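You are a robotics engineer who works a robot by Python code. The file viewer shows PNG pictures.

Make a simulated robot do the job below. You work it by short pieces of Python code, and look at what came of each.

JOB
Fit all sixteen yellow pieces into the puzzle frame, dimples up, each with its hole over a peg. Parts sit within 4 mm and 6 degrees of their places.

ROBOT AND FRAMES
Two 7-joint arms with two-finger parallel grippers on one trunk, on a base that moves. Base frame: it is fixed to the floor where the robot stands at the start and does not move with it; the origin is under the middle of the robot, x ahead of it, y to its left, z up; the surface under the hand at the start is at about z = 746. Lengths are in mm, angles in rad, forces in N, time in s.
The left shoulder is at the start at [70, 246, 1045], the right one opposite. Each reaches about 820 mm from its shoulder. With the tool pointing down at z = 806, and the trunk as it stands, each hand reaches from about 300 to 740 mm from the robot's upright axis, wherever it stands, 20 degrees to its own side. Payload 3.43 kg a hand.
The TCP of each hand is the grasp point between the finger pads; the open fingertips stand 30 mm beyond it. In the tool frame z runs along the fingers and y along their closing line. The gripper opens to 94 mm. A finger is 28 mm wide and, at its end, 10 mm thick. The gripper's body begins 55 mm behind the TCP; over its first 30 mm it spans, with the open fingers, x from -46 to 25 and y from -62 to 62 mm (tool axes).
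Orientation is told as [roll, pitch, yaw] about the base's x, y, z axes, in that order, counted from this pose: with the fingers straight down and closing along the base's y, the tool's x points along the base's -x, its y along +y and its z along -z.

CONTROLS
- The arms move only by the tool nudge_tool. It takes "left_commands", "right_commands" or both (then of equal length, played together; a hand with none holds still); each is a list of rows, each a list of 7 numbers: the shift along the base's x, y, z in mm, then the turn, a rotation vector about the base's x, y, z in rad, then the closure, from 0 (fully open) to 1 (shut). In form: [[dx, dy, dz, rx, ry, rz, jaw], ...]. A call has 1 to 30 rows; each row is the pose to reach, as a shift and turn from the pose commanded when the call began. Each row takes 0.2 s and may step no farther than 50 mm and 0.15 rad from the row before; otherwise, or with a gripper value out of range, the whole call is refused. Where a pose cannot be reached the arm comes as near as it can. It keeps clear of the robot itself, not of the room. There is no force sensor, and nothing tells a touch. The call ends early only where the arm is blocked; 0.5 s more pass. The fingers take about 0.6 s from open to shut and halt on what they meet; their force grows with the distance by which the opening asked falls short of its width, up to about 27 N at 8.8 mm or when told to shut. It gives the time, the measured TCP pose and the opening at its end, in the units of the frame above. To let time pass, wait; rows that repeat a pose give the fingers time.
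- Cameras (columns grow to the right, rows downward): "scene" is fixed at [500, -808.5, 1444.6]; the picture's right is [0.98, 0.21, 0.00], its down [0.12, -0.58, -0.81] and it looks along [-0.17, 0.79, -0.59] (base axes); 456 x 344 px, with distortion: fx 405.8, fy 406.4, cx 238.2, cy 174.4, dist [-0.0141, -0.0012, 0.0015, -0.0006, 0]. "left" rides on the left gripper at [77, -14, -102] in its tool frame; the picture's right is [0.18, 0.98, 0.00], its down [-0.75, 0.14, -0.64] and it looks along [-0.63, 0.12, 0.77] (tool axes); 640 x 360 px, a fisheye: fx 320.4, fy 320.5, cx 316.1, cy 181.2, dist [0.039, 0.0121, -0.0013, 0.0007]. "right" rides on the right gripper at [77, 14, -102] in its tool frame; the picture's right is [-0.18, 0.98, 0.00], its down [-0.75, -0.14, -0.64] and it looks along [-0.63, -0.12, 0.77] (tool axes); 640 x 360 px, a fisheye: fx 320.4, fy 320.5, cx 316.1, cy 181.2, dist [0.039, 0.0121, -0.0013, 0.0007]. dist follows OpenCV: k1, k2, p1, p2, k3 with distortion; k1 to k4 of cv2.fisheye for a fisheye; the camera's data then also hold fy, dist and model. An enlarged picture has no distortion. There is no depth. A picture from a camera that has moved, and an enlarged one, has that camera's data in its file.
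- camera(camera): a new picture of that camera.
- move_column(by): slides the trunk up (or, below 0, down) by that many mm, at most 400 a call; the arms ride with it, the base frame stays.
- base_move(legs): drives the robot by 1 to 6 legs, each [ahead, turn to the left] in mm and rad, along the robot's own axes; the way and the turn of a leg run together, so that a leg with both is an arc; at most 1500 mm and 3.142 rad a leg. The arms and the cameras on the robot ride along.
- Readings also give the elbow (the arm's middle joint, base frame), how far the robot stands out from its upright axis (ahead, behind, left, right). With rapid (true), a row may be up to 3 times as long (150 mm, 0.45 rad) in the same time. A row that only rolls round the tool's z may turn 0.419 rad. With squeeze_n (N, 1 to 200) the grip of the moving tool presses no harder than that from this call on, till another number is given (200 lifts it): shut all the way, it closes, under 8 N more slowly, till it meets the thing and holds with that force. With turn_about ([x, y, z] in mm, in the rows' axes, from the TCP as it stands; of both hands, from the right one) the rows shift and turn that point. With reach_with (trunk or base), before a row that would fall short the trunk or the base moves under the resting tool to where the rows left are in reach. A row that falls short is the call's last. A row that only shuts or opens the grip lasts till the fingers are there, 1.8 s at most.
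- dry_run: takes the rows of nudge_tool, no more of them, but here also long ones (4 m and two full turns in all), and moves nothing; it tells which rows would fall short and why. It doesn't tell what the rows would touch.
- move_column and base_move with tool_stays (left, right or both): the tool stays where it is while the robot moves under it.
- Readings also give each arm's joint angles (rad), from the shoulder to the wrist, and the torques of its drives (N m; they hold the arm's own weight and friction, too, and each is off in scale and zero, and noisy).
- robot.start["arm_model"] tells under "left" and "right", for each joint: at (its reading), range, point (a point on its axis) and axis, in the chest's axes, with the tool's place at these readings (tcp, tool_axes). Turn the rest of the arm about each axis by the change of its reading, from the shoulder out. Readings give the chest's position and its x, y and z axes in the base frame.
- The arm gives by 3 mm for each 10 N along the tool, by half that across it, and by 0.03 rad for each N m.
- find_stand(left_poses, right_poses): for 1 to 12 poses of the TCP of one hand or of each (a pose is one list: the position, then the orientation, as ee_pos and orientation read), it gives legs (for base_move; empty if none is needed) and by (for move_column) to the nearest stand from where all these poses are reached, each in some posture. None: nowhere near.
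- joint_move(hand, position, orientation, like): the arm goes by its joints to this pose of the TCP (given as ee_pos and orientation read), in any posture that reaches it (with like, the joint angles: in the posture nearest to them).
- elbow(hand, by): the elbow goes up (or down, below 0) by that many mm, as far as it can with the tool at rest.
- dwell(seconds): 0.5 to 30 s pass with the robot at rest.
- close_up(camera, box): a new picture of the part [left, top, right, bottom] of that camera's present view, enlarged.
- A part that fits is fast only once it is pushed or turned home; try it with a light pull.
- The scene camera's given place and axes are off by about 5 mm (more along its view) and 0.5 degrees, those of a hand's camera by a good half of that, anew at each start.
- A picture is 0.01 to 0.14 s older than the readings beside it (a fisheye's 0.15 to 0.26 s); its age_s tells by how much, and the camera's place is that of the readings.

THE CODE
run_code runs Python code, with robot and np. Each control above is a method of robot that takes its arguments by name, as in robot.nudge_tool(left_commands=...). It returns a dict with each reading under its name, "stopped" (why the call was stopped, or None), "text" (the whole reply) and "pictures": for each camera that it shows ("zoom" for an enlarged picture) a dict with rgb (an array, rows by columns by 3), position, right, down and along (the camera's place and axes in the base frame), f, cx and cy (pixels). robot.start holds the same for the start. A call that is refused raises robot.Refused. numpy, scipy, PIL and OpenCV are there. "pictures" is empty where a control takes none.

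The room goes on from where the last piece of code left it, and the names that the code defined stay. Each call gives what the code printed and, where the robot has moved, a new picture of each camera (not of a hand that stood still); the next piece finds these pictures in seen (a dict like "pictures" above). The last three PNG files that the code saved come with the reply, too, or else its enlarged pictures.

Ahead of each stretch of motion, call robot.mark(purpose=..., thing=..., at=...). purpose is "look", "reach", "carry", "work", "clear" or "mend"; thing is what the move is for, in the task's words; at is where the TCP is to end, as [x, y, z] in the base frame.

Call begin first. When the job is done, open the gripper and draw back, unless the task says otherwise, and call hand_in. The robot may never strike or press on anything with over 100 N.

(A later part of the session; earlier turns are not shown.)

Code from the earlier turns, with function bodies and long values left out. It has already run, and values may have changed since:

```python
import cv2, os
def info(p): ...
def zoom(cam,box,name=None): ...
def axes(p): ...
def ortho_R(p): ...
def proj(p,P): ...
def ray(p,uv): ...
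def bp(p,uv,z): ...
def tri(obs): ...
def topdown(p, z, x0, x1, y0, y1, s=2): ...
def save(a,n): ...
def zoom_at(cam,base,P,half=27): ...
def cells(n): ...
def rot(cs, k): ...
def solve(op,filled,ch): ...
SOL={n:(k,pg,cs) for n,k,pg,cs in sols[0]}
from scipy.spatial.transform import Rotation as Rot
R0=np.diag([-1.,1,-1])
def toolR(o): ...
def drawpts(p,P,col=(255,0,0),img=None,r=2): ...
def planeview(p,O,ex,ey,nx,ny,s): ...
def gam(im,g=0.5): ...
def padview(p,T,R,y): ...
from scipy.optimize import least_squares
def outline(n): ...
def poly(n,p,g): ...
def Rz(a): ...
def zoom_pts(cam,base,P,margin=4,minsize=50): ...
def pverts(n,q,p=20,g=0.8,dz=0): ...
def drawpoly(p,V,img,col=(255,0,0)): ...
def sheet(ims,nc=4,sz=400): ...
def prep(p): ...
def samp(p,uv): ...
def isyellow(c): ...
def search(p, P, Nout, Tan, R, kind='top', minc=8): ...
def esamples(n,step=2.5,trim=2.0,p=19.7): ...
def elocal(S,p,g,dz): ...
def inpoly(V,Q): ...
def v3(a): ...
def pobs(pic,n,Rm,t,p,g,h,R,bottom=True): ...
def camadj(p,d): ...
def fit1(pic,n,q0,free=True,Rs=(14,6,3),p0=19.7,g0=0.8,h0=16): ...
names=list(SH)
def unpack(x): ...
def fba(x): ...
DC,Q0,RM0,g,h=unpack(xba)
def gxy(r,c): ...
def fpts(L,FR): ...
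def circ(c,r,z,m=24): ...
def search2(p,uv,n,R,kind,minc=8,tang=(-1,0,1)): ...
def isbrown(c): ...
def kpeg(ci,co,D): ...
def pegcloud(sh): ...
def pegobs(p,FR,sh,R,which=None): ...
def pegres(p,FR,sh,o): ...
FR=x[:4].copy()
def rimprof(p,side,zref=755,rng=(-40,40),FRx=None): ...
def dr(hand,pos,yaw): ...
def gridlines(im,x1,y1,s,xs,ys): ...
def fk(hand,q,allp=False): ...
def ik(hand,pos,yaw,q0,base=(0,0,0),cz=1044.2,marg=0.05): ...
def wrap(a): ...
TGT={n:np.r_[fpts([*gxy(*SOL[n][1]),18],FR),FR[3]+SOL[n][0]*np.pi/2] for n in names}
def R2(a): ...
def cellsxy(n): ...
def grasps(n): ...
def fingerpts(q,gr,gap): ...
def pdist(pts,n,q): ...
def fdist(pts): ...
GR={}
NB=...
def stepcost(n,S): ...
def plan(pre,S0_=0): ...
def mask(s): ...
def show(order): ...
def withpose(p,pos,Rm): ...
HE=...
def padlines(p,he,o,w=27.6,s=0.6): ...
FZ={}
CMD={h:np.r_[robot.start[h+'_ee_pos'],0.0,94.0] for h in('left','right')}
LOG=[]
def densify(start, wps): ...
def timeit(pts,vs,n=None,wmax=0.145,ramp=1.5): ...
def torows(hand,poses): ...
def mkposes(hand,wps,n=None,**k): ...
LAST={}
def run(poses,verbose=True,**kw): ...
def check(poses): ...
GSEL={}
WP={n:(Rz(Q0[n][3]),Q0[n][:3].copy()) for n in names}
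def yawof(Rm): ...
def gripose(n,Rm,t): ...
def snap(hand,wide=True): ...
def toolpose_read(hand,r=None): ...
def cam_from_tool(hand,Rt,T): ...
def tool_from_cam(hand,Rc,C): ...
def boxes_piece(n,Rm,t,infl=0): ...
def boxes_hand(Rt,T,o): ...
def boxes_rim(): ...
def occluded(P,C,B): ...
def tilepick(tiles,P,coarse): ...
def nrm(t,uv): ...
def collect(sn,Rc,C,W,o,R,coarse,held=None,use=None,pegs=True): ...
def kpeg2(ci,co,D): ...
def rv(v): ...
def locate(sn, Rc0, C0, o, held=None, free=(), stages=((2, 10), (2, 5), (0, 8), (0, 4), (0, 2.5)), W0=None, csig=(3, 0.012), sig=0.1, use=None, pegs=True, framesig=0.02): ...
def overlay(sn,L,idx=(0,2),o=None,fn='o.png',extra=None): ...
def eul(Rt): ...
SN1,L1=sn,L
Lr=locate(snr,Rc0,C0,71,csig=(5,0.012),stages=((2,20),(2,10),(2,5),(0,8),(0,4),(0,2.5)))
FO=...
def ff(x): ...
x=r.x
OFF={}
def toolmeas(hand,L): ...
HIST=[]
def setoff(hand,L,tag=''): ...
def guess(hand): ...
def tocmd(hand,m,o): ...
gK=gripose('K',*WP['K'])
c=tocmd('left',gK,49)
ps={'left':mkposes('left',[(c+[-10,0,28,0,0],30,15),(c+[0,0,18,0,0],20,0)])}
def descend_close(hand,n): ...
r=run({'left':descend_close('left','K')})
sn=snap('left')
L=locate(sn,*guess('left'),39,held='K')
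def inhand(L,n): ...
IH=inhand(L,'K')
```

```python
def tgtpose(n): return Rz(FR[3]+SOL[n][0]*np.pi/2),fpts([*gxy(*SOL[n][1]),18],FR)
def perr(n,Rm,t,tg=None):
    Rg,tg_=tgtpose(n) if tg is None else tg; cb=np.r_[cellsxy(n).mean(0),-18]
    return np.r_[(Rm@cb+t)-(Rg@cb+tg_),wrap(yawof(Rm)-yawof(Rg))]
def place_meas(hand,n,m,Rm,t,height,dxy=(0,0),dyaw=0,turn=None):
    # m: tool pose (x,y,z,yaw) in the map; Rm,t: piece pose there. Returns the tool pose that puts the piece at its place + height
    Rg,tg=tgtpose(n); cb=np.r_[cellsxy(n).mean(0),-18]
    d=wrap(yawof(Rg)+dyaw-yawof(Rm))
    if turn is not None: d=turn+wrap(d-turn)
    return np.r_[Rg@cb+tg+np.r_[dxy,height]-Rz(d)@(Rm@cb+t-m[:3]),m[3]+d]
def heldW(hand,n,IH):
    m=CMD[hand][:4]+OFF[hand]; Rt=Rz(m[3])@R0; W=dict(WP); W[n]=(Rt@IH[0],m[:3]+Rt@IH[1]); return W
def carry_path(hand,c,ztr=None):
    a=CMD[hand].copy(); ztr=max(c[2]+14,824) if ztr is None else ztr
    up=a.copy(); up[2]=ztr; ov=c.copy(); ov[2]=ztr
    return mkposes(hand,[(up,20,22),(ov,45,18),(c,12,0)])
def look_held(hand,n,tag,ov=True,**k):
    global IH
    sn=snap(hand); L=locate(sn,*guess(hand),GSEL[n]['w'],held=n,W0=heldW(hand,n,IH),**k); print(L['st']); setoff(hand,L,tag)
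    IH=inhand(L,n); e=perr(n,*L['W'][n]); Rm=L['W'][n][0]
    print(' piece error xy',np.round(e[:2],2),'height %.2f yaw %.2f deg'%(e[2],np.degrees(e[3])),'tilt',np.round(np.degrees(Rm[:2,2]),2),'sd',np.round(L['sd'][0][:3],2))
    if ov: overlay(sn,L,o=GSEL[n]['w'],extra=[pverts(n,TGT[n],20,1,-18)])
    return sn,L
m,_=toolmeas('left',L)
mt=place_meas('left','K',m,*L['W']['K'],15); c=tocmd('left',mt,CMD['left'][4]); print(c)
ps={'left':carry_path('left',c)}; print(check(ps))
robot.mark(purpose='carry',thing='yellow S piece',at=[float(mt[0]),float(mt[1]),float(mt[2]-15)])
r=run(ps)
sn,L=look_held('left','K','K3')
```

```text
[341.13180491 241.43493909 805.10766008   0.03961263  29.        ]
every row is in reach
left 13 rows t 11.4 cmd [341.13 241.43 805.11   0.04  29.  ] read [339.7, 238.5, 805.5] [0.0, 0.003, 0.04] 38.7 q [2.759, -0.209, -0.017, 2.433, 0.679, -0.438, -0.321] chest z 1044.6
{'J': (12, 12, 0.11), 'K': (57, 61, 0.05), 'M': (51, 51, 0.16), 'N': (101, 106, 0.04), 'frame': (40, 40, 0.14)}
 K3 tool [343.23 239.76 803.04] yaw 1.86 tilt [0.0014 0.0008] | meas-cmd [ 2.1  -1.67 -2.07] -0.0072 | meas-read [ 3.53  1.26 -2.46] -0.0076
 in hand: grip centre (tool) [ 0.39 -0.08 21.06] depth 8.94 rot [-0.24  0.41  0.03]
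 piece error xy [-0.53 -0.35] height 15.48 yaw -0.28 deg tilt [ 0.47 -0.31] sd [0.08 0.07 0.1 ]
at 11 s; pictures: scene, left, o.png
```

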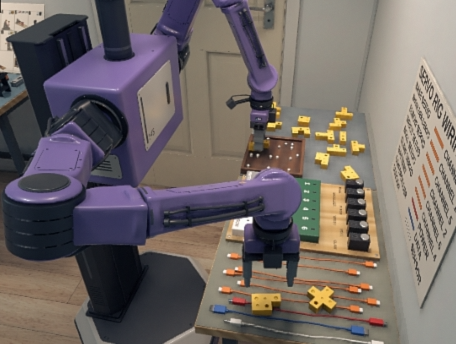

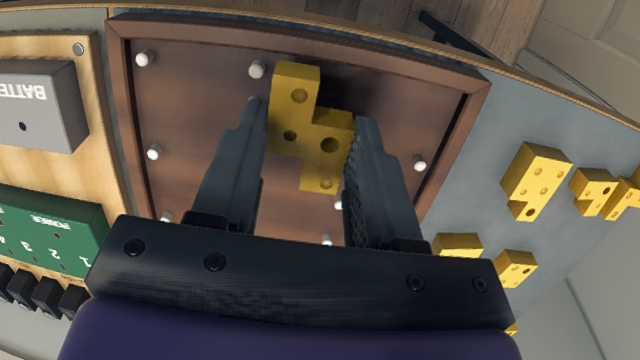

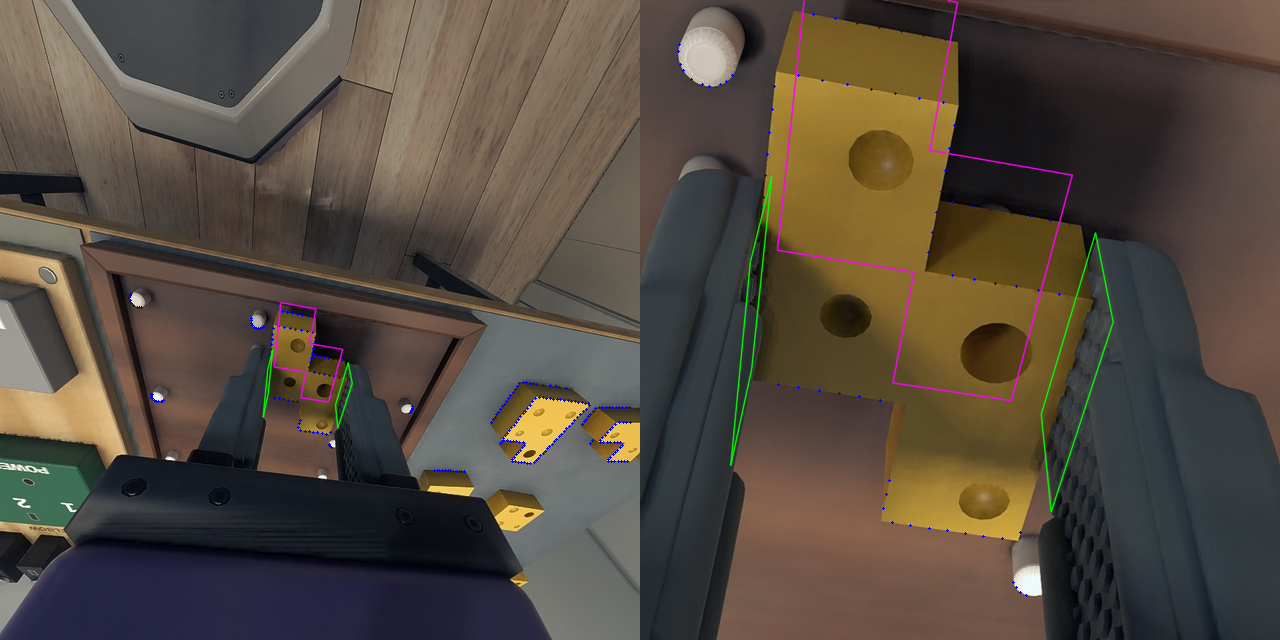

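```python
tl=[withpose(t,L['C'],L['Rc']) for t in sn['tiles']]
for side,rg in (('-x',(-70,-40)),('-x',(-10,20)),('-x',(50,80)),('+y',(-70,-40)),('+y',(-30,10)),('-y',(-70,-40)),('-y',(-30,10))):
    ax=0 if side[1]=='x' else 1; P=np.zeros(3); P[ax]=(1 if side[0]=='+' else -1)*(85 if ax==0 else 95); P[1-ax]=np.mean(rg); P[2]=7
    b=tilepick(tl,fpts([P],FR),0)[0]
    print(side,b,[(a,s,g) for a,s,g,c in rimprof(tl[b],side,zref=756.4,rng=rg) if g>10 and -10<a<15])
save(sheet([t['rgb'] for t in sn['tiles'][1:]],3,520),'a.png')
```

```text
-x 4 [(0.9, 0.325, 33), (2.3, 0.315, 56), (9.75, 0.265, 81), (11.9, 0.25, 11), (12.35, 0.247, 17)]
-x 5 [(-2.6, 0.348, 186), (0.6, 0.327, 58), (1.0, 0.324, 25), (2.3, 0.315, 64), (9.15, 0.269, 11), (9.65, 0.265, 120), (10.35, 0.26, 51), (11.9, 0.25, 38), (12.3, 0.247, 45), (14.5, 0.232, 34)]
-x 3 [(0.7, 0.326, 31), (2.25, 0.315, 51), (9.65, 0.265, 87), (10.2, 0.261, 95), (11.9, 0.25, 34), (12.25, 0.248, 37), (14.25, 0.234, 24)]
+y 3 [(-4.1, -0.591, 102), (-0.2, -0.618, 97), (1.35, -0.628, 16), (2.3, -0.635, 44), (2.95, -0.639, 13), (9.95, -0.687, 37), (10.65, -0.691, 86)]
+y 3 [(-3.9, -0.593, 65), (-0.25, -0.618, 70), (2.3, -0.635, 33), (10.65, -0.691, 76)]
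-y 1 [(-5.45, -0.564, 36), (-4.0, -0.574, 83), (-3.35, -0.578, 12), (-0.25, -0.599, 86), (1.3, -0.61, 21), (2.15, -0.616, 74), (9.9, -0.668, 39), (10.5, -0.672, 44), (12.35, -0.685, 26), (14.15, -0.697, 119), (14.8, -0.701, 85)]
-y 1 [(-9.8, -0.535, 11), (-9.15, -0.539, 16), (-8.35, -0.544, 14), (-7.5, -0.55, 15), (-5.5, -0.564, 26), (-4.0, -0.574, 77), (-0.35, -0.599, 63), (2.25, -0.616, 44), (10.55, -0.673, 41), (12.05, -0.683, 27), (14.2, -0.697, 100), (14.9, -0.702, 72)]
at 11 s; pictures: a.png
```

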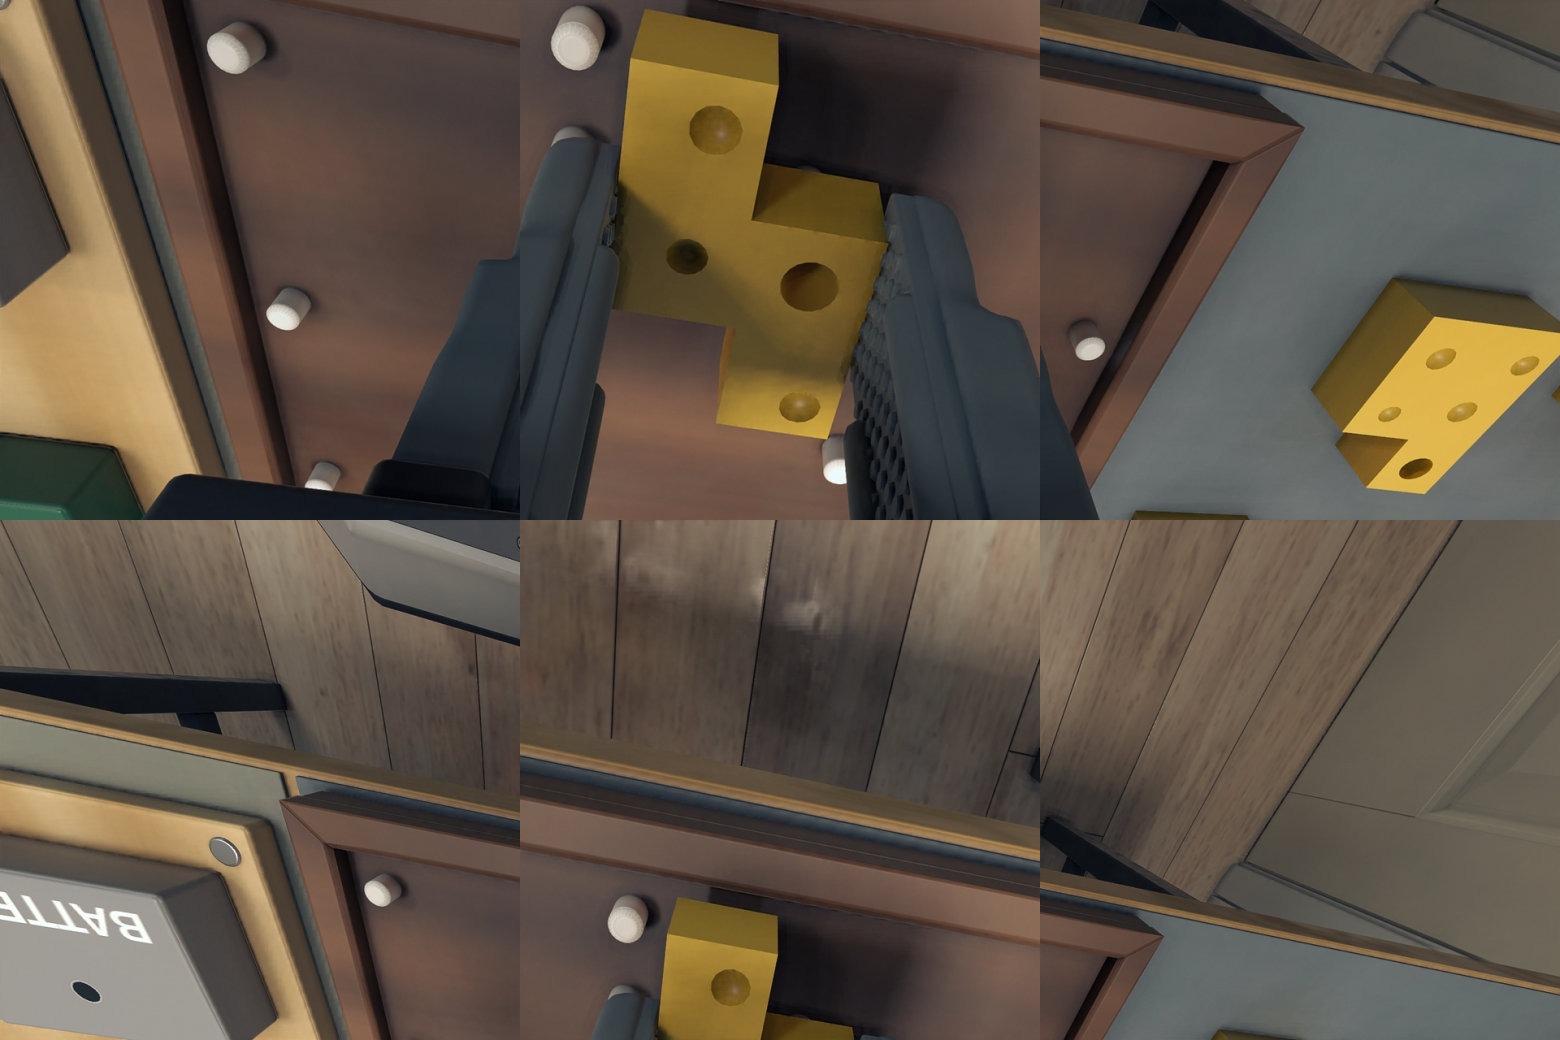

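```python
def rimsamples():
    out=[]
    for off,z,kind in((2.25,7.9,0),(0.5,6.65,1),(0.55,0,2)):
        for ax,half,ln in((0,80,88),(1,90,78)):
            for sg in(1,-1):
                for t in np.arange(-ln,ln+.1,4):
                    P=np.zeros(3);P[ax]=sg*(half+off);P[1-ax]=t;P[2]=z; N=np.zeros(3);N[ax]=sg; T=np.zeros(3);T[1-ax]=1
                    out.append(np.r_[P,N,T,kind])
    return np.array(out)
RS=rimsamples()
def kup(ci,co,D): return (D[...,0]>0)&isbrown(co)&~isyellow(ci)
def kdn(ci,co,D): return (D[...,0]<0)&isbrown(ci)&~isyellow(co)
_collect0=collect
def collect(sn,Rc,C,W,o,R,coarse,held=None,use=None,pegs=True):
    obs,cnt=_collect0(sn,Rc,C,W,o,R,coarse,held,use,pegs)
    if pegs and R<=4 and not coarse:
        tiles=[withpose(t,C,Rc) for t in sn['tiles']]; hand=sn['hand']
        B=(boxes_hand(*tool_from_cam(hand,Rc,C),o) if hand in HE else [])+[b for m in W for b in boxes_piece(m,*W[m],infl=0.5) if np.linalg.norm(W[m][1][:2]-FR[:2])<200]
        P=fpts(RS[:,:3],FR); No=RS[:,3:6]@Rz(FR[3]).T; Ta=RS[:,6:9]@Rz(FR[3]).T; v=C-P; dist=np.linalg.norm(v,axis=1)
        vis=~occluded(P+[0,0,.1],C,B)&(dist<(300 if hand in HE else 3000))&((RS[:,9]==0)|(np.sum(v*No,1)/dist<-0.2))
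        b=tilepick(tiles,P,0); b[~vis]=-1; parts=[obs['frame']] if 'frame' in obs else []
        for i in set(b)-{-1}:
            for kd,s in((kup,(b==i)&(RS[:,9]<2)),(kdn,(b==i)&(RS[:,9]==2))):
                if not s.any(): continue
                ok,uv,nn=search(tiles[i],P[s],No[s],Ta[s],R,kd)
                parts.append(np.c_[RS[s,:3][ok],nrm(tiles[i],uv[ok]),nn[ok],np.full(ok.sum(),tiles[i]['f']*0.8)])
        cnt['frame']=cnt.get('frame',0)+int((b>=0).sum())
        if parts and sum(map(len,parts)): obs['frame']=np.vstack(parts)
    return obs,cnt
sn,L=look_held('left','K','K3b',ov=False)
def step_to(hand,n,L,height,v=8,hold=1,**k):
    m,_=toolmeas(hand,L); mt=place_meas(hand,n,m,*L['W'][n],height,**k); c=tocmd(hand,mt,CMD[hand][4])
    print(' step',np.round(c-CMD[hand],3)[:4])
    return np.vstack([mkposes(hand,[(c,v,0)],ramp=0.8)]+[c]*hold)
r=run({'left':step_to('left','K',L,11,hold=0)})
sn,L=look_held('left','K','K4')
```

```text
{'J': (12, 12, 0.11), 'K': (57, 61, 0.04), 'M': (51, 51, 0.16), 'N': (96, 106, 0.04), 'frame': (135, 216, 0.12)}
 K3b tool [343.25 239.73 803.03] yaw 1.86 tilt [0.0015 0.0009] | meas-cmd [ 2.12 -1.7  -2.08] -0.0071 | meas-read [ 3.55  1.23 -2.47] -0.0075
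 in hand: grip centre (tool) [ 0.39 -0.08 21.05] depth 8.95 rot [-0.24  0.42  0.03]
 piece error xy [-0.51 -0.37] height 15.47 yaw -0.28 deg tilt [ 0.48 -0.31] sd [0.06 0.06 0.04]
 step [ 0.513  0.377 -4.475  0.005]
left 2 rows t 12.2 cmd [341.64 241.81 800.63   0.04  29.  ] read [341.1, 239.6, 800.6] [-0.001, 0.002, 0.042] 38.7 q [2.742, -0.202, -0.017, 2.429, 0.677, -0.421, -0.328] chest z 1044.6
{'J': (11, 11, 0.12), 'K': (58, 61, 0.03), 'M': (50, 50, 0.15), 'N': (103, 106, 0.06), 'frame': (133, 213, 0.12)}
 K4 tool [343.45 240.46 799.76] yaw 2.41 tilt [0.0019 0.0003] | meas-cmd [ 1.8  -1.35 -0.87] -0.0024 | meas-read [ 2.35  0.86 -0.84] 0.0000
 in hand: grip centre (tool) [ 0.38 -0.08 21.07] depth 8.93 rot [-0.25  0.41  0.03]
 piece error xy [-0.28  0.37] height 12.19 yaw 0.28 deg tilt [ 0.44 -0.34] sd [0.06 0.05 0.04]
at 12 s; pictures: scene, left, o.png
```

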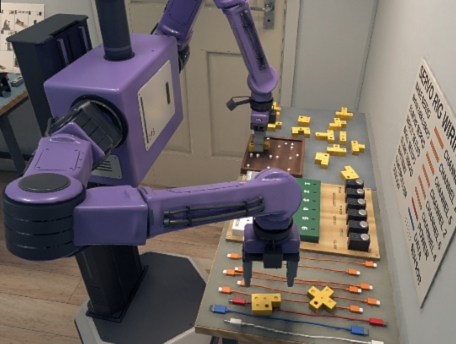

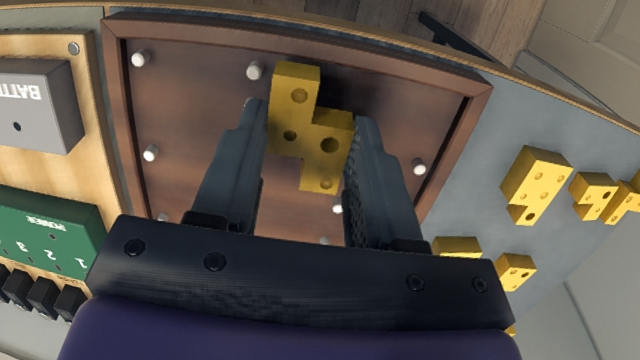

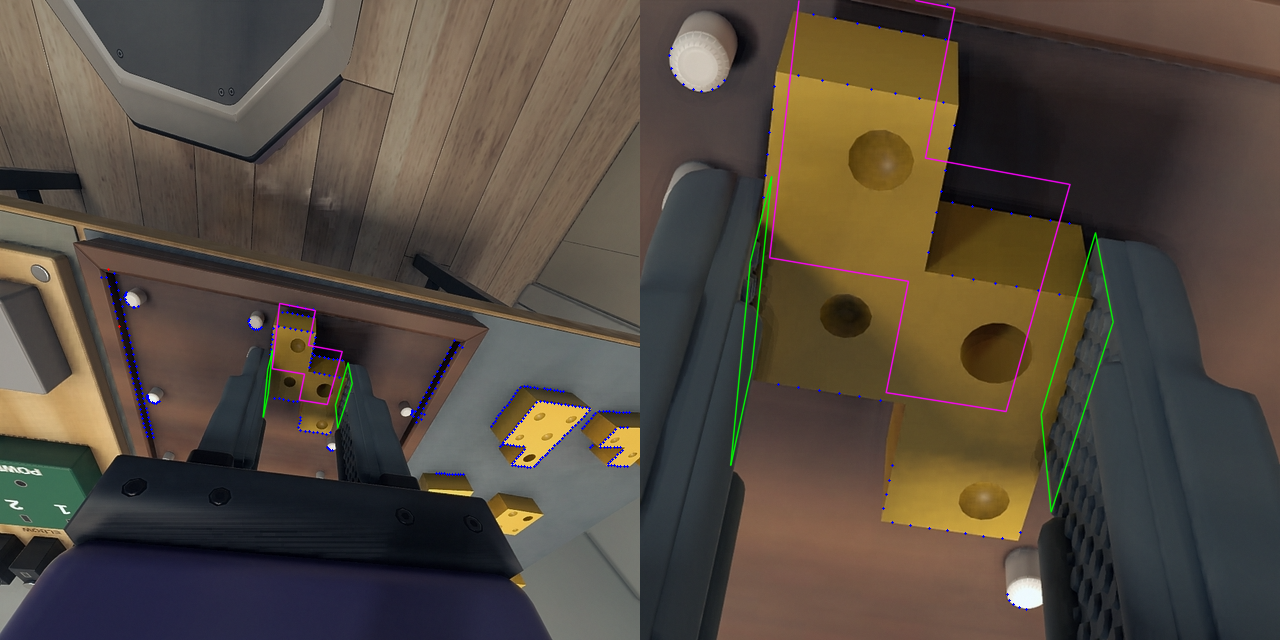

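```python
r=robot.camera(camera='left'); print(r['text'],r['pictures']['left']['position'],sn['base']['position'],r.get('t'))
sn,L=look_held('left','K','K4b',ov=False)
```

```text
taken [265.1 223.2 902.1] [265.1 223.2 902.1] None
{'J': (11, 11, 0.12), 'K': (58, 61, 0.03), 'M': (50, 50, 0.15), 'N': (98, 106, 0.05), 'frame': (133, 213, 0.12)}
 K4b tool [343.45 240.46 799.77] yaw 2.41 tilt [0.0019 0.0003] | meas-cmd [ 1.8  -1.35 -0.87] -0.0024 | meas-read [ 2.35  0.86 -0.83] 0.0000
 in hand: grip centre (tool) [ 0.38 -0.08 21.07] depth 8.93 rot [-0.26  0.41  0.03]
 piece error xy [-0.28  0.37] height 12.19 yaw 0.28 deg tilt [ 0.44 -0.35] sd [0.06 0.05 0.04]
at 12 s; pictures: 202_zoom.png, 203_zoom.png, 204_zoom.png
```

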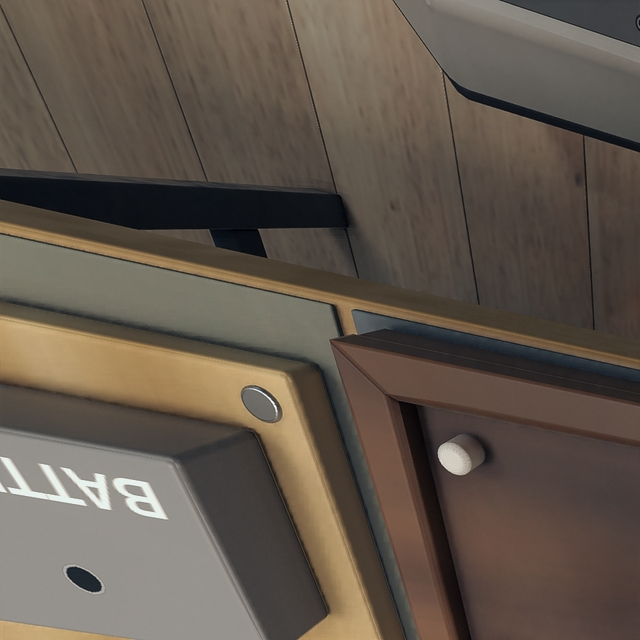

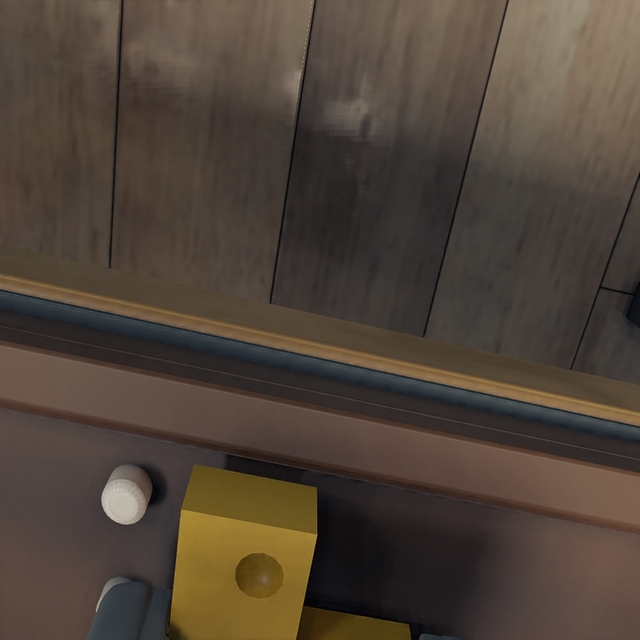

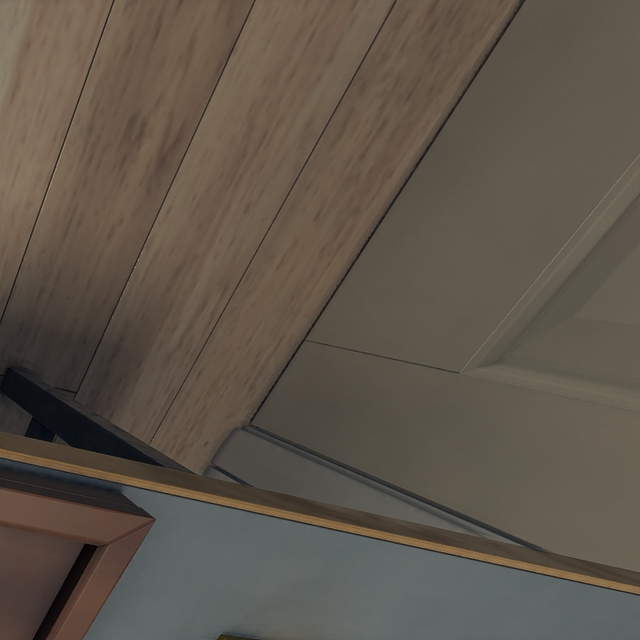

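```python
def blend(hand,k=2):
    hs=[h for h in HIST if h['hand']==hand]; u=[]
    for h in hs[::-1]:
        if not u or np.abs(u[-1]['cmd']-h['cmd']).max()>1e-6: u.append(h)
    OFF[hand]=np.mean([h['m']-h['cmd'][:4] for h in u[:k]],0)
blend('left'); print(OFF['left'])
r=run({'left':step_to('left','K',L,1.3,v=5,hold=0)})
sn,L=look_held('left','K','K5')
```

```text
[ 1.96114247 -1.52619839 -1.47418221 -0.00476807]
 step [  0.124  -0.199 -10.288  -0.002]
left 3 rows t 13.1 cmd [341.77 241.61 790.35   0.04  29.  ] read [340.8, 240.7, 789.7] [-0.001, 0.004, 0.042] 38.7 q [2.7, -0.185, -0.019, 2.423, 0.67, -0.377, -0.353] chest z 1044.6
{'K': (54, 54, 0.03), 'M': (37, 37, 0.15), 'N': (105, 105, 0.07), 'frame': (124, 205, 0.15)}
 K5 tool [343.25 240.93 790.52] yaw 2.34 tilt [0.001 0.001] | meas-cmd [ 1.48 -0.68  0.17] -0.0011 | meas-read [2.45 0.23 0.82] -0.0011
 in hand: grip centre (tool) [ 0.38 -0.07 21.07] depth 8.93 rot [-0.25  0.4   0.02]
 piece error xy [-0.5   0.81] height 2.95 yaw 0.21 deg tilt [ 0.47 -0.29] sd [0.06 0.05 0.04]
at 13 s; pictures: scene, left, o.png
```

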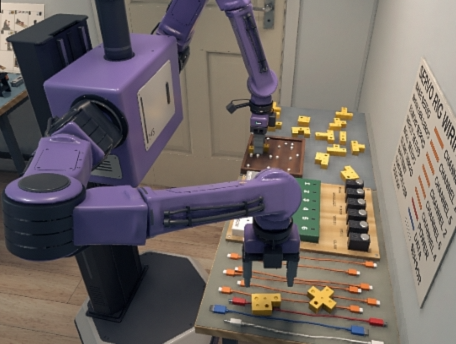

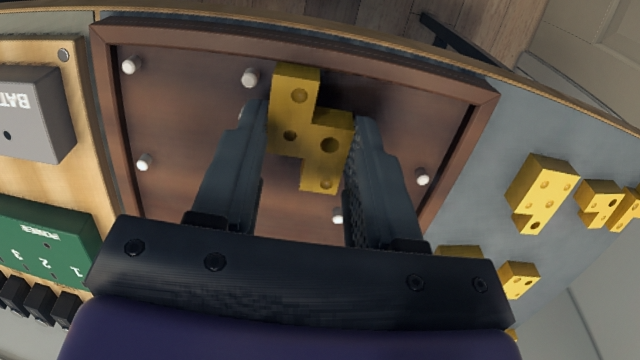

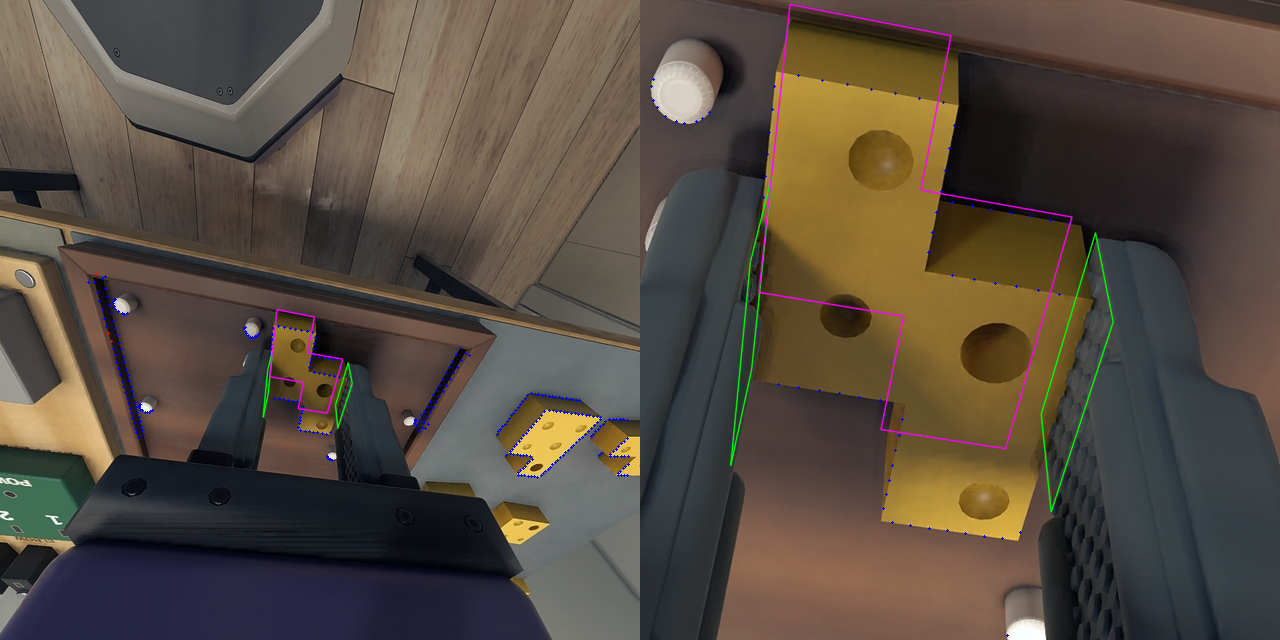

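```python
def dwell(s=0.5):
    r=robot.dwell(seconds=s); LAST.update({k:v for k,v in r.items() if k!='pictures'}); return r
r=dwell(); print(r['t'],r['left_ee_pos'],r['left_orientation'])
sn,L=look_held('left','K','K5b')
```

```text
13.6 [340.8, 240.7, 789.8] [-0.001, 0.002, 0.042]
{'K': (51, 54, 0.05), 'M': (35, 35, 0.12), 'N': (104, 105, 0.07), 'frame': (123, 203, 0.16)}
 K5b tool [343.13 240.89 788.34] yaw 2.34 tilt [0.0009 0.0005] | meas-cmd [ 1.36 -0.72 -2.  ] -0.0010 | meas-read [ 2.33  0.19 -1.46] -0.0011
 in hand: grip centre (tool) [ 0.38 -0.07 21.06] depth 8.94 rot [-0.24  0.39  0.03]
 piece error xy [-0.61  0.76] height 0.78 yaw 0.21 deg tilt [ 0.43 -0.28] sd [0.05 0.05 0.04]
at 14 s; pictures: scene, o.png
```

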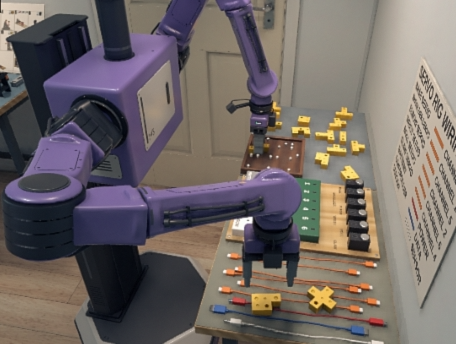

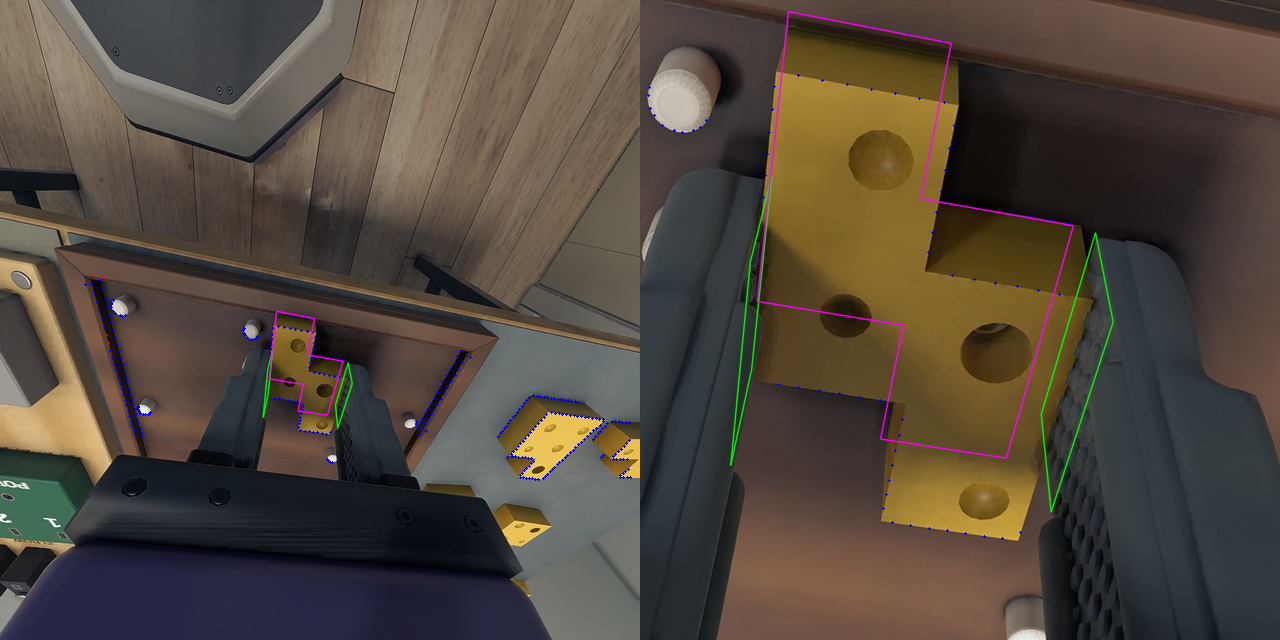

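```python
r=run({'left':step_to('left','K',L,0.4,v=5,hold=2)})
sn,L=look_held('left','K','K6')
```

```text
step [ 0.606 -0.766 -0.382 -0.004]
left 3 rows t 14.3 cmd [342.37 240.85 789.96   0.04  29.  ] read [340.8, 240.6, 789.8] [-0.001, 0.002, 0.042] 38.7 q [2.7, -0.187, -0.017, 2.423, 0.672, -0.377, -0.351] chest z 1044.7
{'K': (51, 54, 0.05), 'M': (35, 36, 0.13), 'N': (102, 105, 0.08), 'frame': (125, 203, 0.17)}
 K6 tool [343.11 240.86 788.35] yaw 2.37 tilt [0.0015 0.0001] | meas-cmd [ 0.73  0.01 -1.61] 0.0031 | meas-read [ 2.31  0.26 -1.45] -0.0006
 in hand: grip centre (tool) [ 0.38 -0.07 21.06] depth 8.94 rot [-0.23  0.39  0.04]
 piece error xy [-0.61  0.74] height 0.79 yaw 0.23 deg tilt [ 0.41 -0.3 ] sd [0.05 0.05 0.04]
at 14 s; pictures: scene, o.png
```

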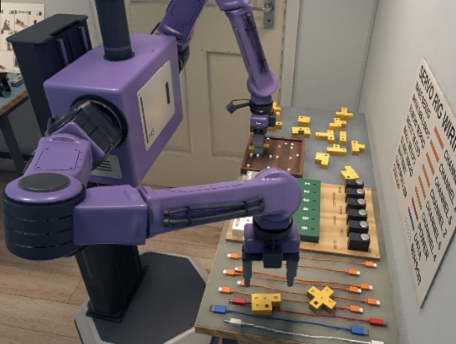

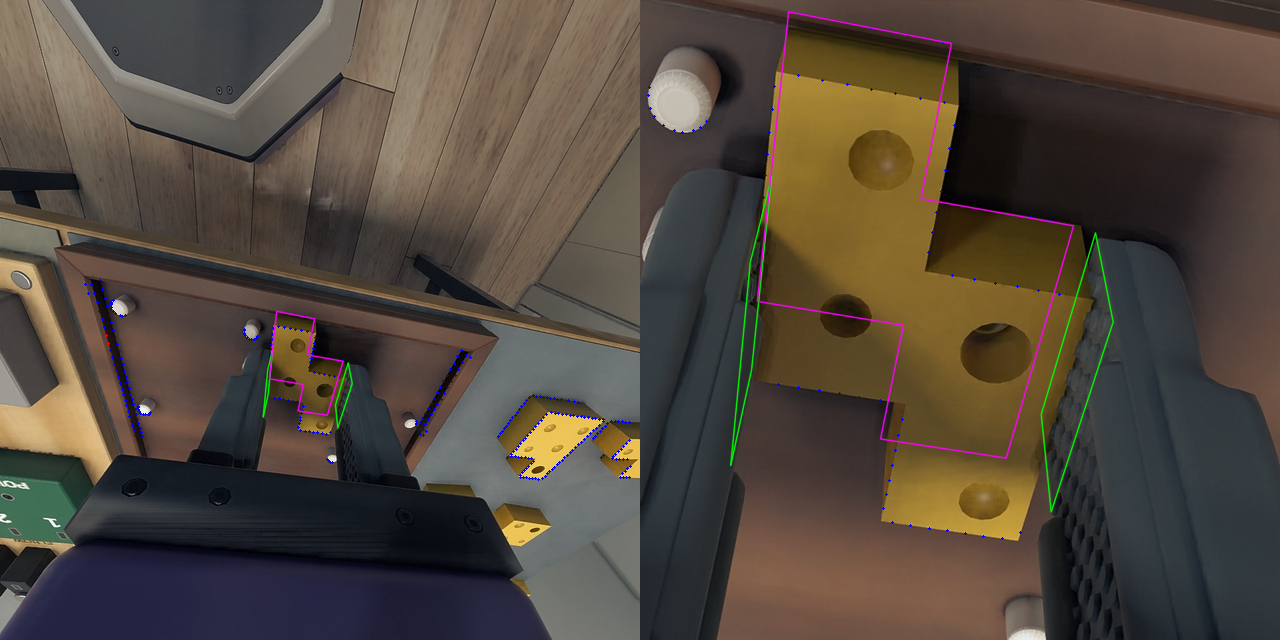

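```python
for l in LOG: print(np.round(l['cmd']['left'],3),l['r']['left_joint torques'],l['r']['left_elbow'])
def jac(hand,q):
    T,Rt,pts,axs=fk(hand,q,True); return np.vstack([np.cross(axs,T-pts).T,axs.T])
q=np.array(LAST['left_joint angles']); J=jac('left',q); print(np.round(J,2))
u,s,vt=np.linalg.svd(J); print('null',np.round(vt[-1],3))
for d in np.eye(6)[[0,1,2,5]]: print(d,np.round(np.linalg.pinv(J)@d*(1000 if d[5]==0 else 1),2))
pk=zoom('scene',[243,130,283,165]); save(cv2.resize(pk['rgb'],None,fx=2,fy=2,interpolation=cv2.INTER_CUBIC),'a.png')
```

```text
[425.513 532.914 806.357  -0.231  50.   ] [13.31, -5.74, -1.78, -6.57, 0.08, 0.03, 0.11] [266.5, 355.1, 1233.1]
[509.994 532.941 797.969  -0.229  49.   ] [15.35, -3.32, -1.83, -7.69, -0.02, 0.09, 0.13] [301.3, 352.3, 1183.3]
[510.799 533.631 778.718  -0.227  29.   ] [15.39, -4.0, -1.99, -7.39, 0.01, -0.01, 0.15] [306.7, 355.6, 1170.0]
[341.132 241.435 805.108   0.04   29.   ] [9.12, 2.04, -0.86, -4.72, 0.12, -0.02, 0.13] [200.6, 184.0, 1298.7]
[341.644 241.812 800.633   0.044  29.   ] [9.16, 2.87, -1.46, -4.2, -0.06, 0.1, 0.08] [207.0, 187.6, 1296.3]
[341.768 241.613 790.346   0.042  29.   ] [10.22, 2.99, -0.79, -3.89, 0.02, -0.15, 0.11] [217.7, 193.1, 1289.5]
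[342.374 240.846 789.964   0.038  29.   ] [9.11, 2.32, 0.12, -4.29, 0.31, -0.14, 0.16] [218.0, 195.5, 1290.2]
[[ 254.54    2.55  -52.54 -498.75   28.48  151.97    0.04]
 [  -0.03 -114.81 -346.65   53.29  -53.7    62.97   -0.05]
 [ 269.88    5.38  -47.73 -116.32   -0.14   -0.36   -0.  ]
 [   0.     -0.9    -0.42    0.06   -0.28    0.33    0.  ]
 [  -1.     -0.      0.19    0.98   -0.15   -0.8    -0.  ]
 [  -0.      0.43   -0.89    0.18    0.95    0.5     1.  ]]
null [ 0.005  0.264  0.056  0.    -0.755  0.149  0.578]
[1. 0. 0. 0. 0. 0.] [-1.63 -0.88 -0.73 -3.51  0.2  -2.48  1.39]
[0. 1. 0. 0. 0. 0.] [-0.59  2.1  -3.28  0.08 -1.45  0.35 -2.62]
[0. 0. 1. 0. 0. 0.] [ 4.06 -1.46 -0.18  0.84  0.29 -4.14  2.1 ]
[0. 0. 0. 0. 0. 1.] [-0.   -0.15 -0.03 -0.    0.44 -0.09  0.66]
at 14 s; pictures: a.png
```

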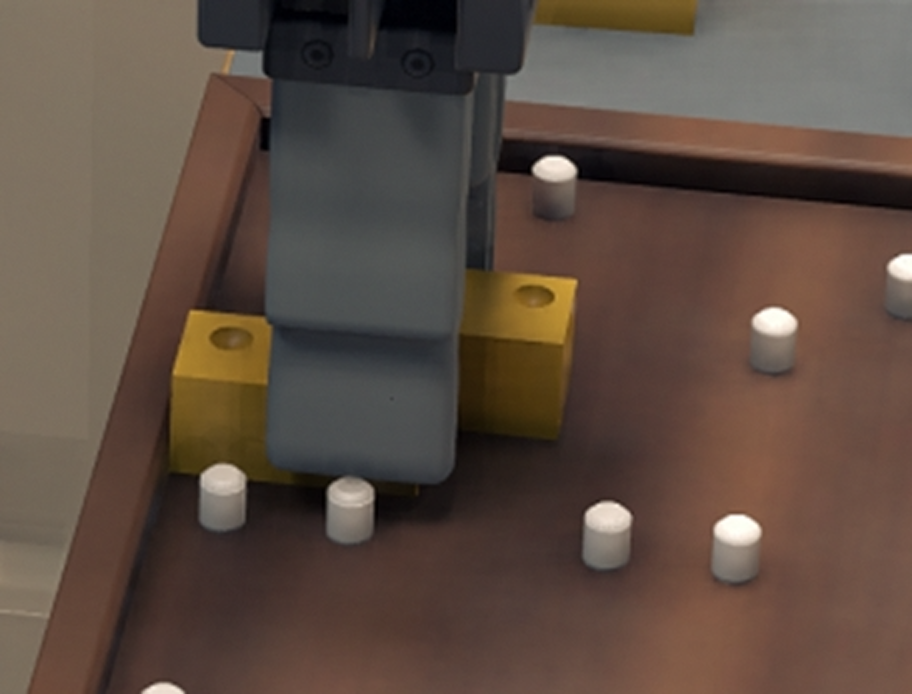

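```python
_run0=run
PATHS=[]
def run(poses,verbose=True,**kw):
    st={h:(CMD[h].copy(),np.array(LAST[h+'_joint angles'])) for h in poses}
    r=_run0(poses,verbose,**kw)
    for h,p in poses.items(): PATHS.append(dict(hand=h,start=st[h][0],q0=st[h][1],poses=p.copy(),q1=np.array(r[h+'_joint angles']),nh=len(HIST)))
    return r
r=run({'left':step_to('left','K',L,0.7,v=5,hold=2)}); print(r['left_joint torques'])
sn,L=look_held('left','K','K7')
```

```text
step [ 0.613 -0.747 -0.093 -0.004]
left 3 rows t 15.0 cmd [342.99 240.1  789.87   0.03  29.  ] read [341.7, 240.0, 791.6] [0.001, 0.005, 0.032] 38.7 q [2.7, -0.188, -0.016, 2.419, 0.668, -0.38, -0.353] chest z 1044.6
[9.43, 2.22, 0.59, -5.11, 0.33, 0.0, 0.21]
{'K': (51, 54, 0.05), 'M': (29, 30, 0.14), 'N': (104, 105, 0.08), 'frame': (123, 205, 0.16)}
 K7 tool [343.51 240.7  788.39] yaw 1.83 tilt [0.0018 0.0021] | meas-cmd [ 0.52  0.6  -1.48] -0.0024 | meas-read [ 1.81  0.7  -3.21] -0.0001
 in hand: grip centre (tool) [ 0.38 -0.07 21.07] depth 8.93 rot [-0.23  0.39  0.04]
 piece error xy [-0.28  0.61] height 0.82 yaw -0.31 deg tilt [ 0.52 -0.32] sd [0.05 0.05 0.04]
at 15 s; pictures: scene, o.png
```

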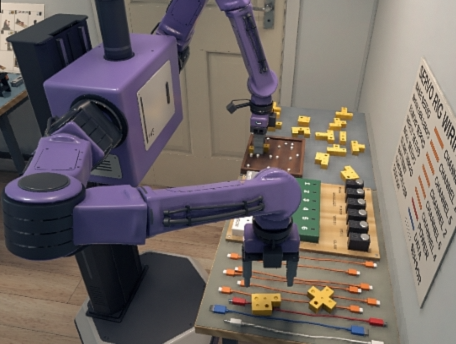

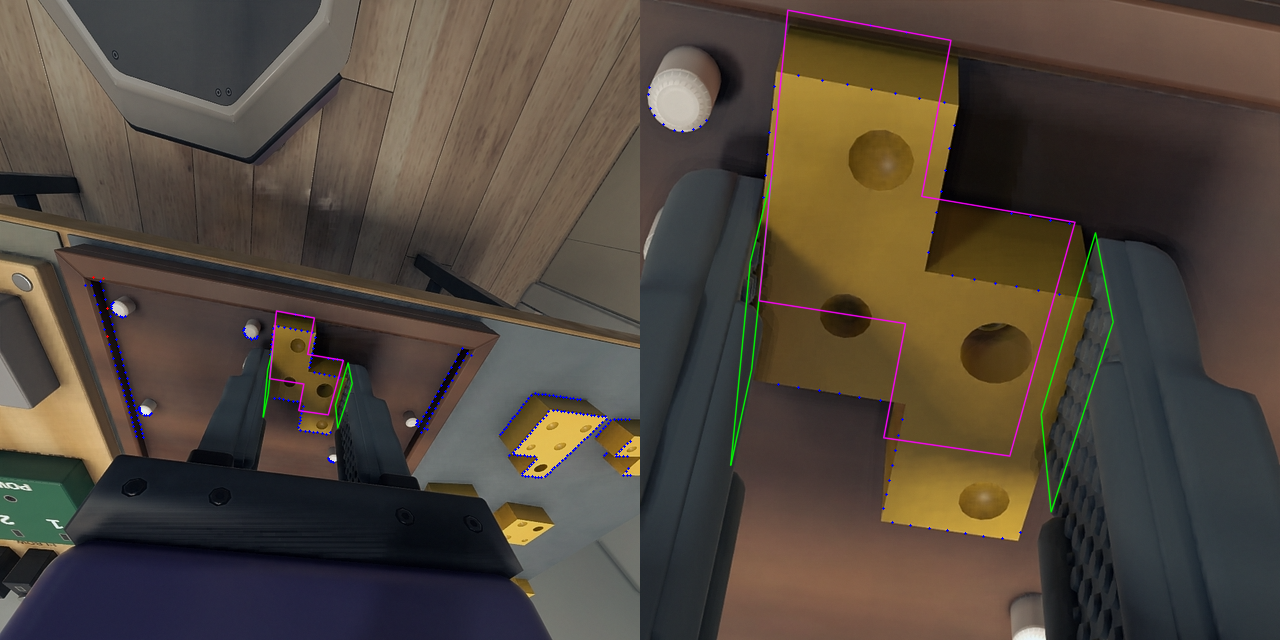

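```python
Q0['K']=np.r_[WP['K'][1],yawof(WP['K'][0])]
def stepcost2(n,S,wb=1.0,wd=0.25):
    b=None
    for gr in GR[n]:
        if gr['pick']&~S: continue
        c=gr['cost']+(wd if gr['place']&S else 0)
        if b is None or c<b[0]: b=(c,gr)
    if b is None: return None
    nb=[m&S for m in NB[n]]; pen=0
    for a,c in((0,1),(2,3)):
        if nb[a] and nb[c]: pen+=0.6 if bin(nb[a]|nb[c]).count('1')==1 else 1.0
    if pen>1.1: pen+=0.5
    return b[0]+wb*pen,b[1],[bool(x) for x in nb]
_sc=stepcost; stepcost=stepcost2
def show(order,S=0):
    for n in order:
        c,gr,nb=stepcost(n,S); print(' ',n,'w',gr['w'],'ov',gr['ov'],'off',round(gr['off']),'yaw',np.round(np.degrees([gr['y1'],gr['y2']])),'DROP' if gr['place']&S else 'free',[''.join(m for i,m in enumerate(names) if (x&S)>>i&1) for x in NB[n]]); S|=mask(n)
for nm,pre in (('far first',{'O':mask('ABCDEFGH'),'P':mask('ABCDEFGH')}),('OP first',{n:mask('OP') for n in names if n not in 'OPK'}),('free',{})):
    c,o=plan(pre,mask('K')); print(nm,round(c,2),o); show(o,mask('K'))
```

```text
far first 10.64 ['A', 'F', 'L', 'B', 'C', 'D', 'I', 'M', 'J', 'N', 'E', 'G', 'H', 'O', 'P']
  A w 59.0 ov 17.5 off 6 yaw [ -1. -88.] free ['', 'K', 'K', '']
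  F w 39.0 ov 17.5 off 6 yaw [ 4. 92.] free ['K', '', '', 'K']
  L w 39.0 ov 17.5 off 22 yaw [-87.  92.] free ['AK', '', 'A', '']
  B w 59.0 ov 17.5 off 6 yaw [8. 2.] free ['F', '', '', 'F']
  C w 19.0 ov 28.0 off 6 yaw [ 91. -88.] free ['', 'F', '', 'K']
  D w 59.0 ov 17.5 off 11 yaw [  4. -88.] free ['A', 'L', 'AL', '']
  I w 39.0 ov 28.0 off 0 yaw [89.  2.] free ['L', '', '', '']
  M w 39.0 ov 17.5 off 13 yaw [-78.  92.] free ['I', '', '', 'I']
  J w 39.0 ov 28.0 off 0 yaw [9. 2.] DROP ['B', '', '', 'M']
  N w 59.0 ov 17.5 off 14 yaw [-86.  92.] free ['B', '', '', 'BJ']
  E w 59.0 ov 19.0 off 0 yaw [95.  2.] DROP ['C', 'BFN', '', 'BCF']
  G w 39.0 ov 27.5 off 0 yaw [ 86. -88.] DROP ['JN', 'J', '', 'J']
  H w 39.0 ov 21.5 off 6 yaw [-64.   2.] DROP ['DL', '', 'IL', '']
  O w 39.0 ov 27.5 off 0 yaw [ 13. -88.] DROP ['HI', '', 'IM', '']
  P w 59.0 ov 19.0 off 0 yaw [-34.   2.] DROP ['BFL', 'IJM', 'BJ', 'IL']
OP first 14.65 ['O', 'P', 'F', 'B', 'I', 'A', 'L', 'D', 'M', 'C', 'J', 'N', 'E', 'G', 'H']
  O w 39.0 ov 27.5 off 0 yaw [ 13. -88.] free ['', '', '', '']
  P w 59.0 ov 19.0 off 0 yaw [-34.   2.] free ['', '', '', '']
  F w 39.0 ov 17.5 off 6 yaw [ 4. 92.] free ['K', 'P', '', 'K']
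  B w 59.0 ov 19.0 off 0 yaw [8. 2.] DROP ['F', 'P', '', 'FP']
  I w 39.0 ov 28.0 off 0 yaw [ -1. -88.] DROP ['P', 'O', 'P', 'O']
  A w 59.0 ov 17.5 off 6 yaw [ -1. -88.] free ['', 'K', 'K', '']
  L w 39.0 ov 17.5 off 22 yaw [-87.  92.] free ['AK', 'IP', 'AP', '']
  D w 59.0 ov 17.5 off 11 yaw [  4. -88.] free ['A', 'L', 'AL', '']
  M w 39.0 ov 17.5 off 1 yaw [-78.  92.] DROP ['IP', '', '', 'IO']
  C w 19.0 ov 28.0 off 6 yaw [ 91. -88.] free ['', 'F', '', 'K']
  J w 39.0 ov 28.0 off 0 yaw [9. 2.] DROP ['BP', '', '', 'MP']
  N w 59.0 ov 17.5 off 14 yaw [-86.  92.] free ['B', '', '', 'BJ']
  E w 59.0 ov 19.0 off 0 yaw [95.  2.] DROP ['C', 'BFN', '', 'BCF']
  G w 39.0 ov 27.5 off 0 yaw [ 86. -88.] DROP ['JN', 'J', '', 'J']
  H w 39.0 ov 21.5 off 6 yaw [-64.   2.] DROP ['DL', 'O', 'IL', '']
free 9.49 ['A', 'F', 'L', 'B', 'C', 'D', 'P', 'I', 'M', 'J', 'N', 'E', 'G', 'H', 'O']
  A w 59.0 ov 17.5 off 6 yaw [ -1. -88.] free ['', 'K', 'K', '']
  F w 39.0 ov 17.5 off 6 yaw [ 4. 92.] free ['K', '', '', 'K']
  L w 39.0 ov 17.5 off 22 yaw [-87.  92.] free ['AK', '', 'A', '']
  B w 59.0 ov 17.5 off 6 yaw [8. 2.] free ['F', '', '', 'F']
  C w 19.0 ov 28.0 off 6 yaw [ 91. -88.] free ['', 'F', '', 'K']
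  D w 59.0 ov 17.5 off 11 yaw [  4. -88.] free ['A', 'L', 'AL', '']
  P w 59.0 ov 19.0 off 0 yaw [-34.   2.] DROP ['BFL', '', 'B', 'L']
  I w 39.0 ov 28.0 off 0 yaw [ -1. -88.] DROP ['LP', '', 'P', '']
  M w 39.0 ov 17.5 off 1 yaw [-78.  92.] DROP ['IP', '', '', 'I']
  J w 39.0 ov 28.0 off 0 yaw [9. 2.] DROP ['BP', '', '', 'MP']
  N w 59.0 ov 17.5 off 14 yaw [-86.  92.] free ['B', '', '', 'BJ']
  E w 59.0 ov 19.0 off 0 yaw [95.  2.] DROP ['C', 'BFN', '', 'BCF']
  G w 39.0 ov 27.5 off 0 yaw [ 86. -88.] DROP ['JN', 'J', '', 'J']
  H w 39.0 ov 21.5 off 6 yaw [-64.   2.] DROP ['DL', '', 'IL', '']
  O w 39.0 ov 27.5 off 0 yaw [ 13. -88.] DROP ['HI', '', 'IM', '']
at 15 s; pictures: none, as the robot has not moved
```

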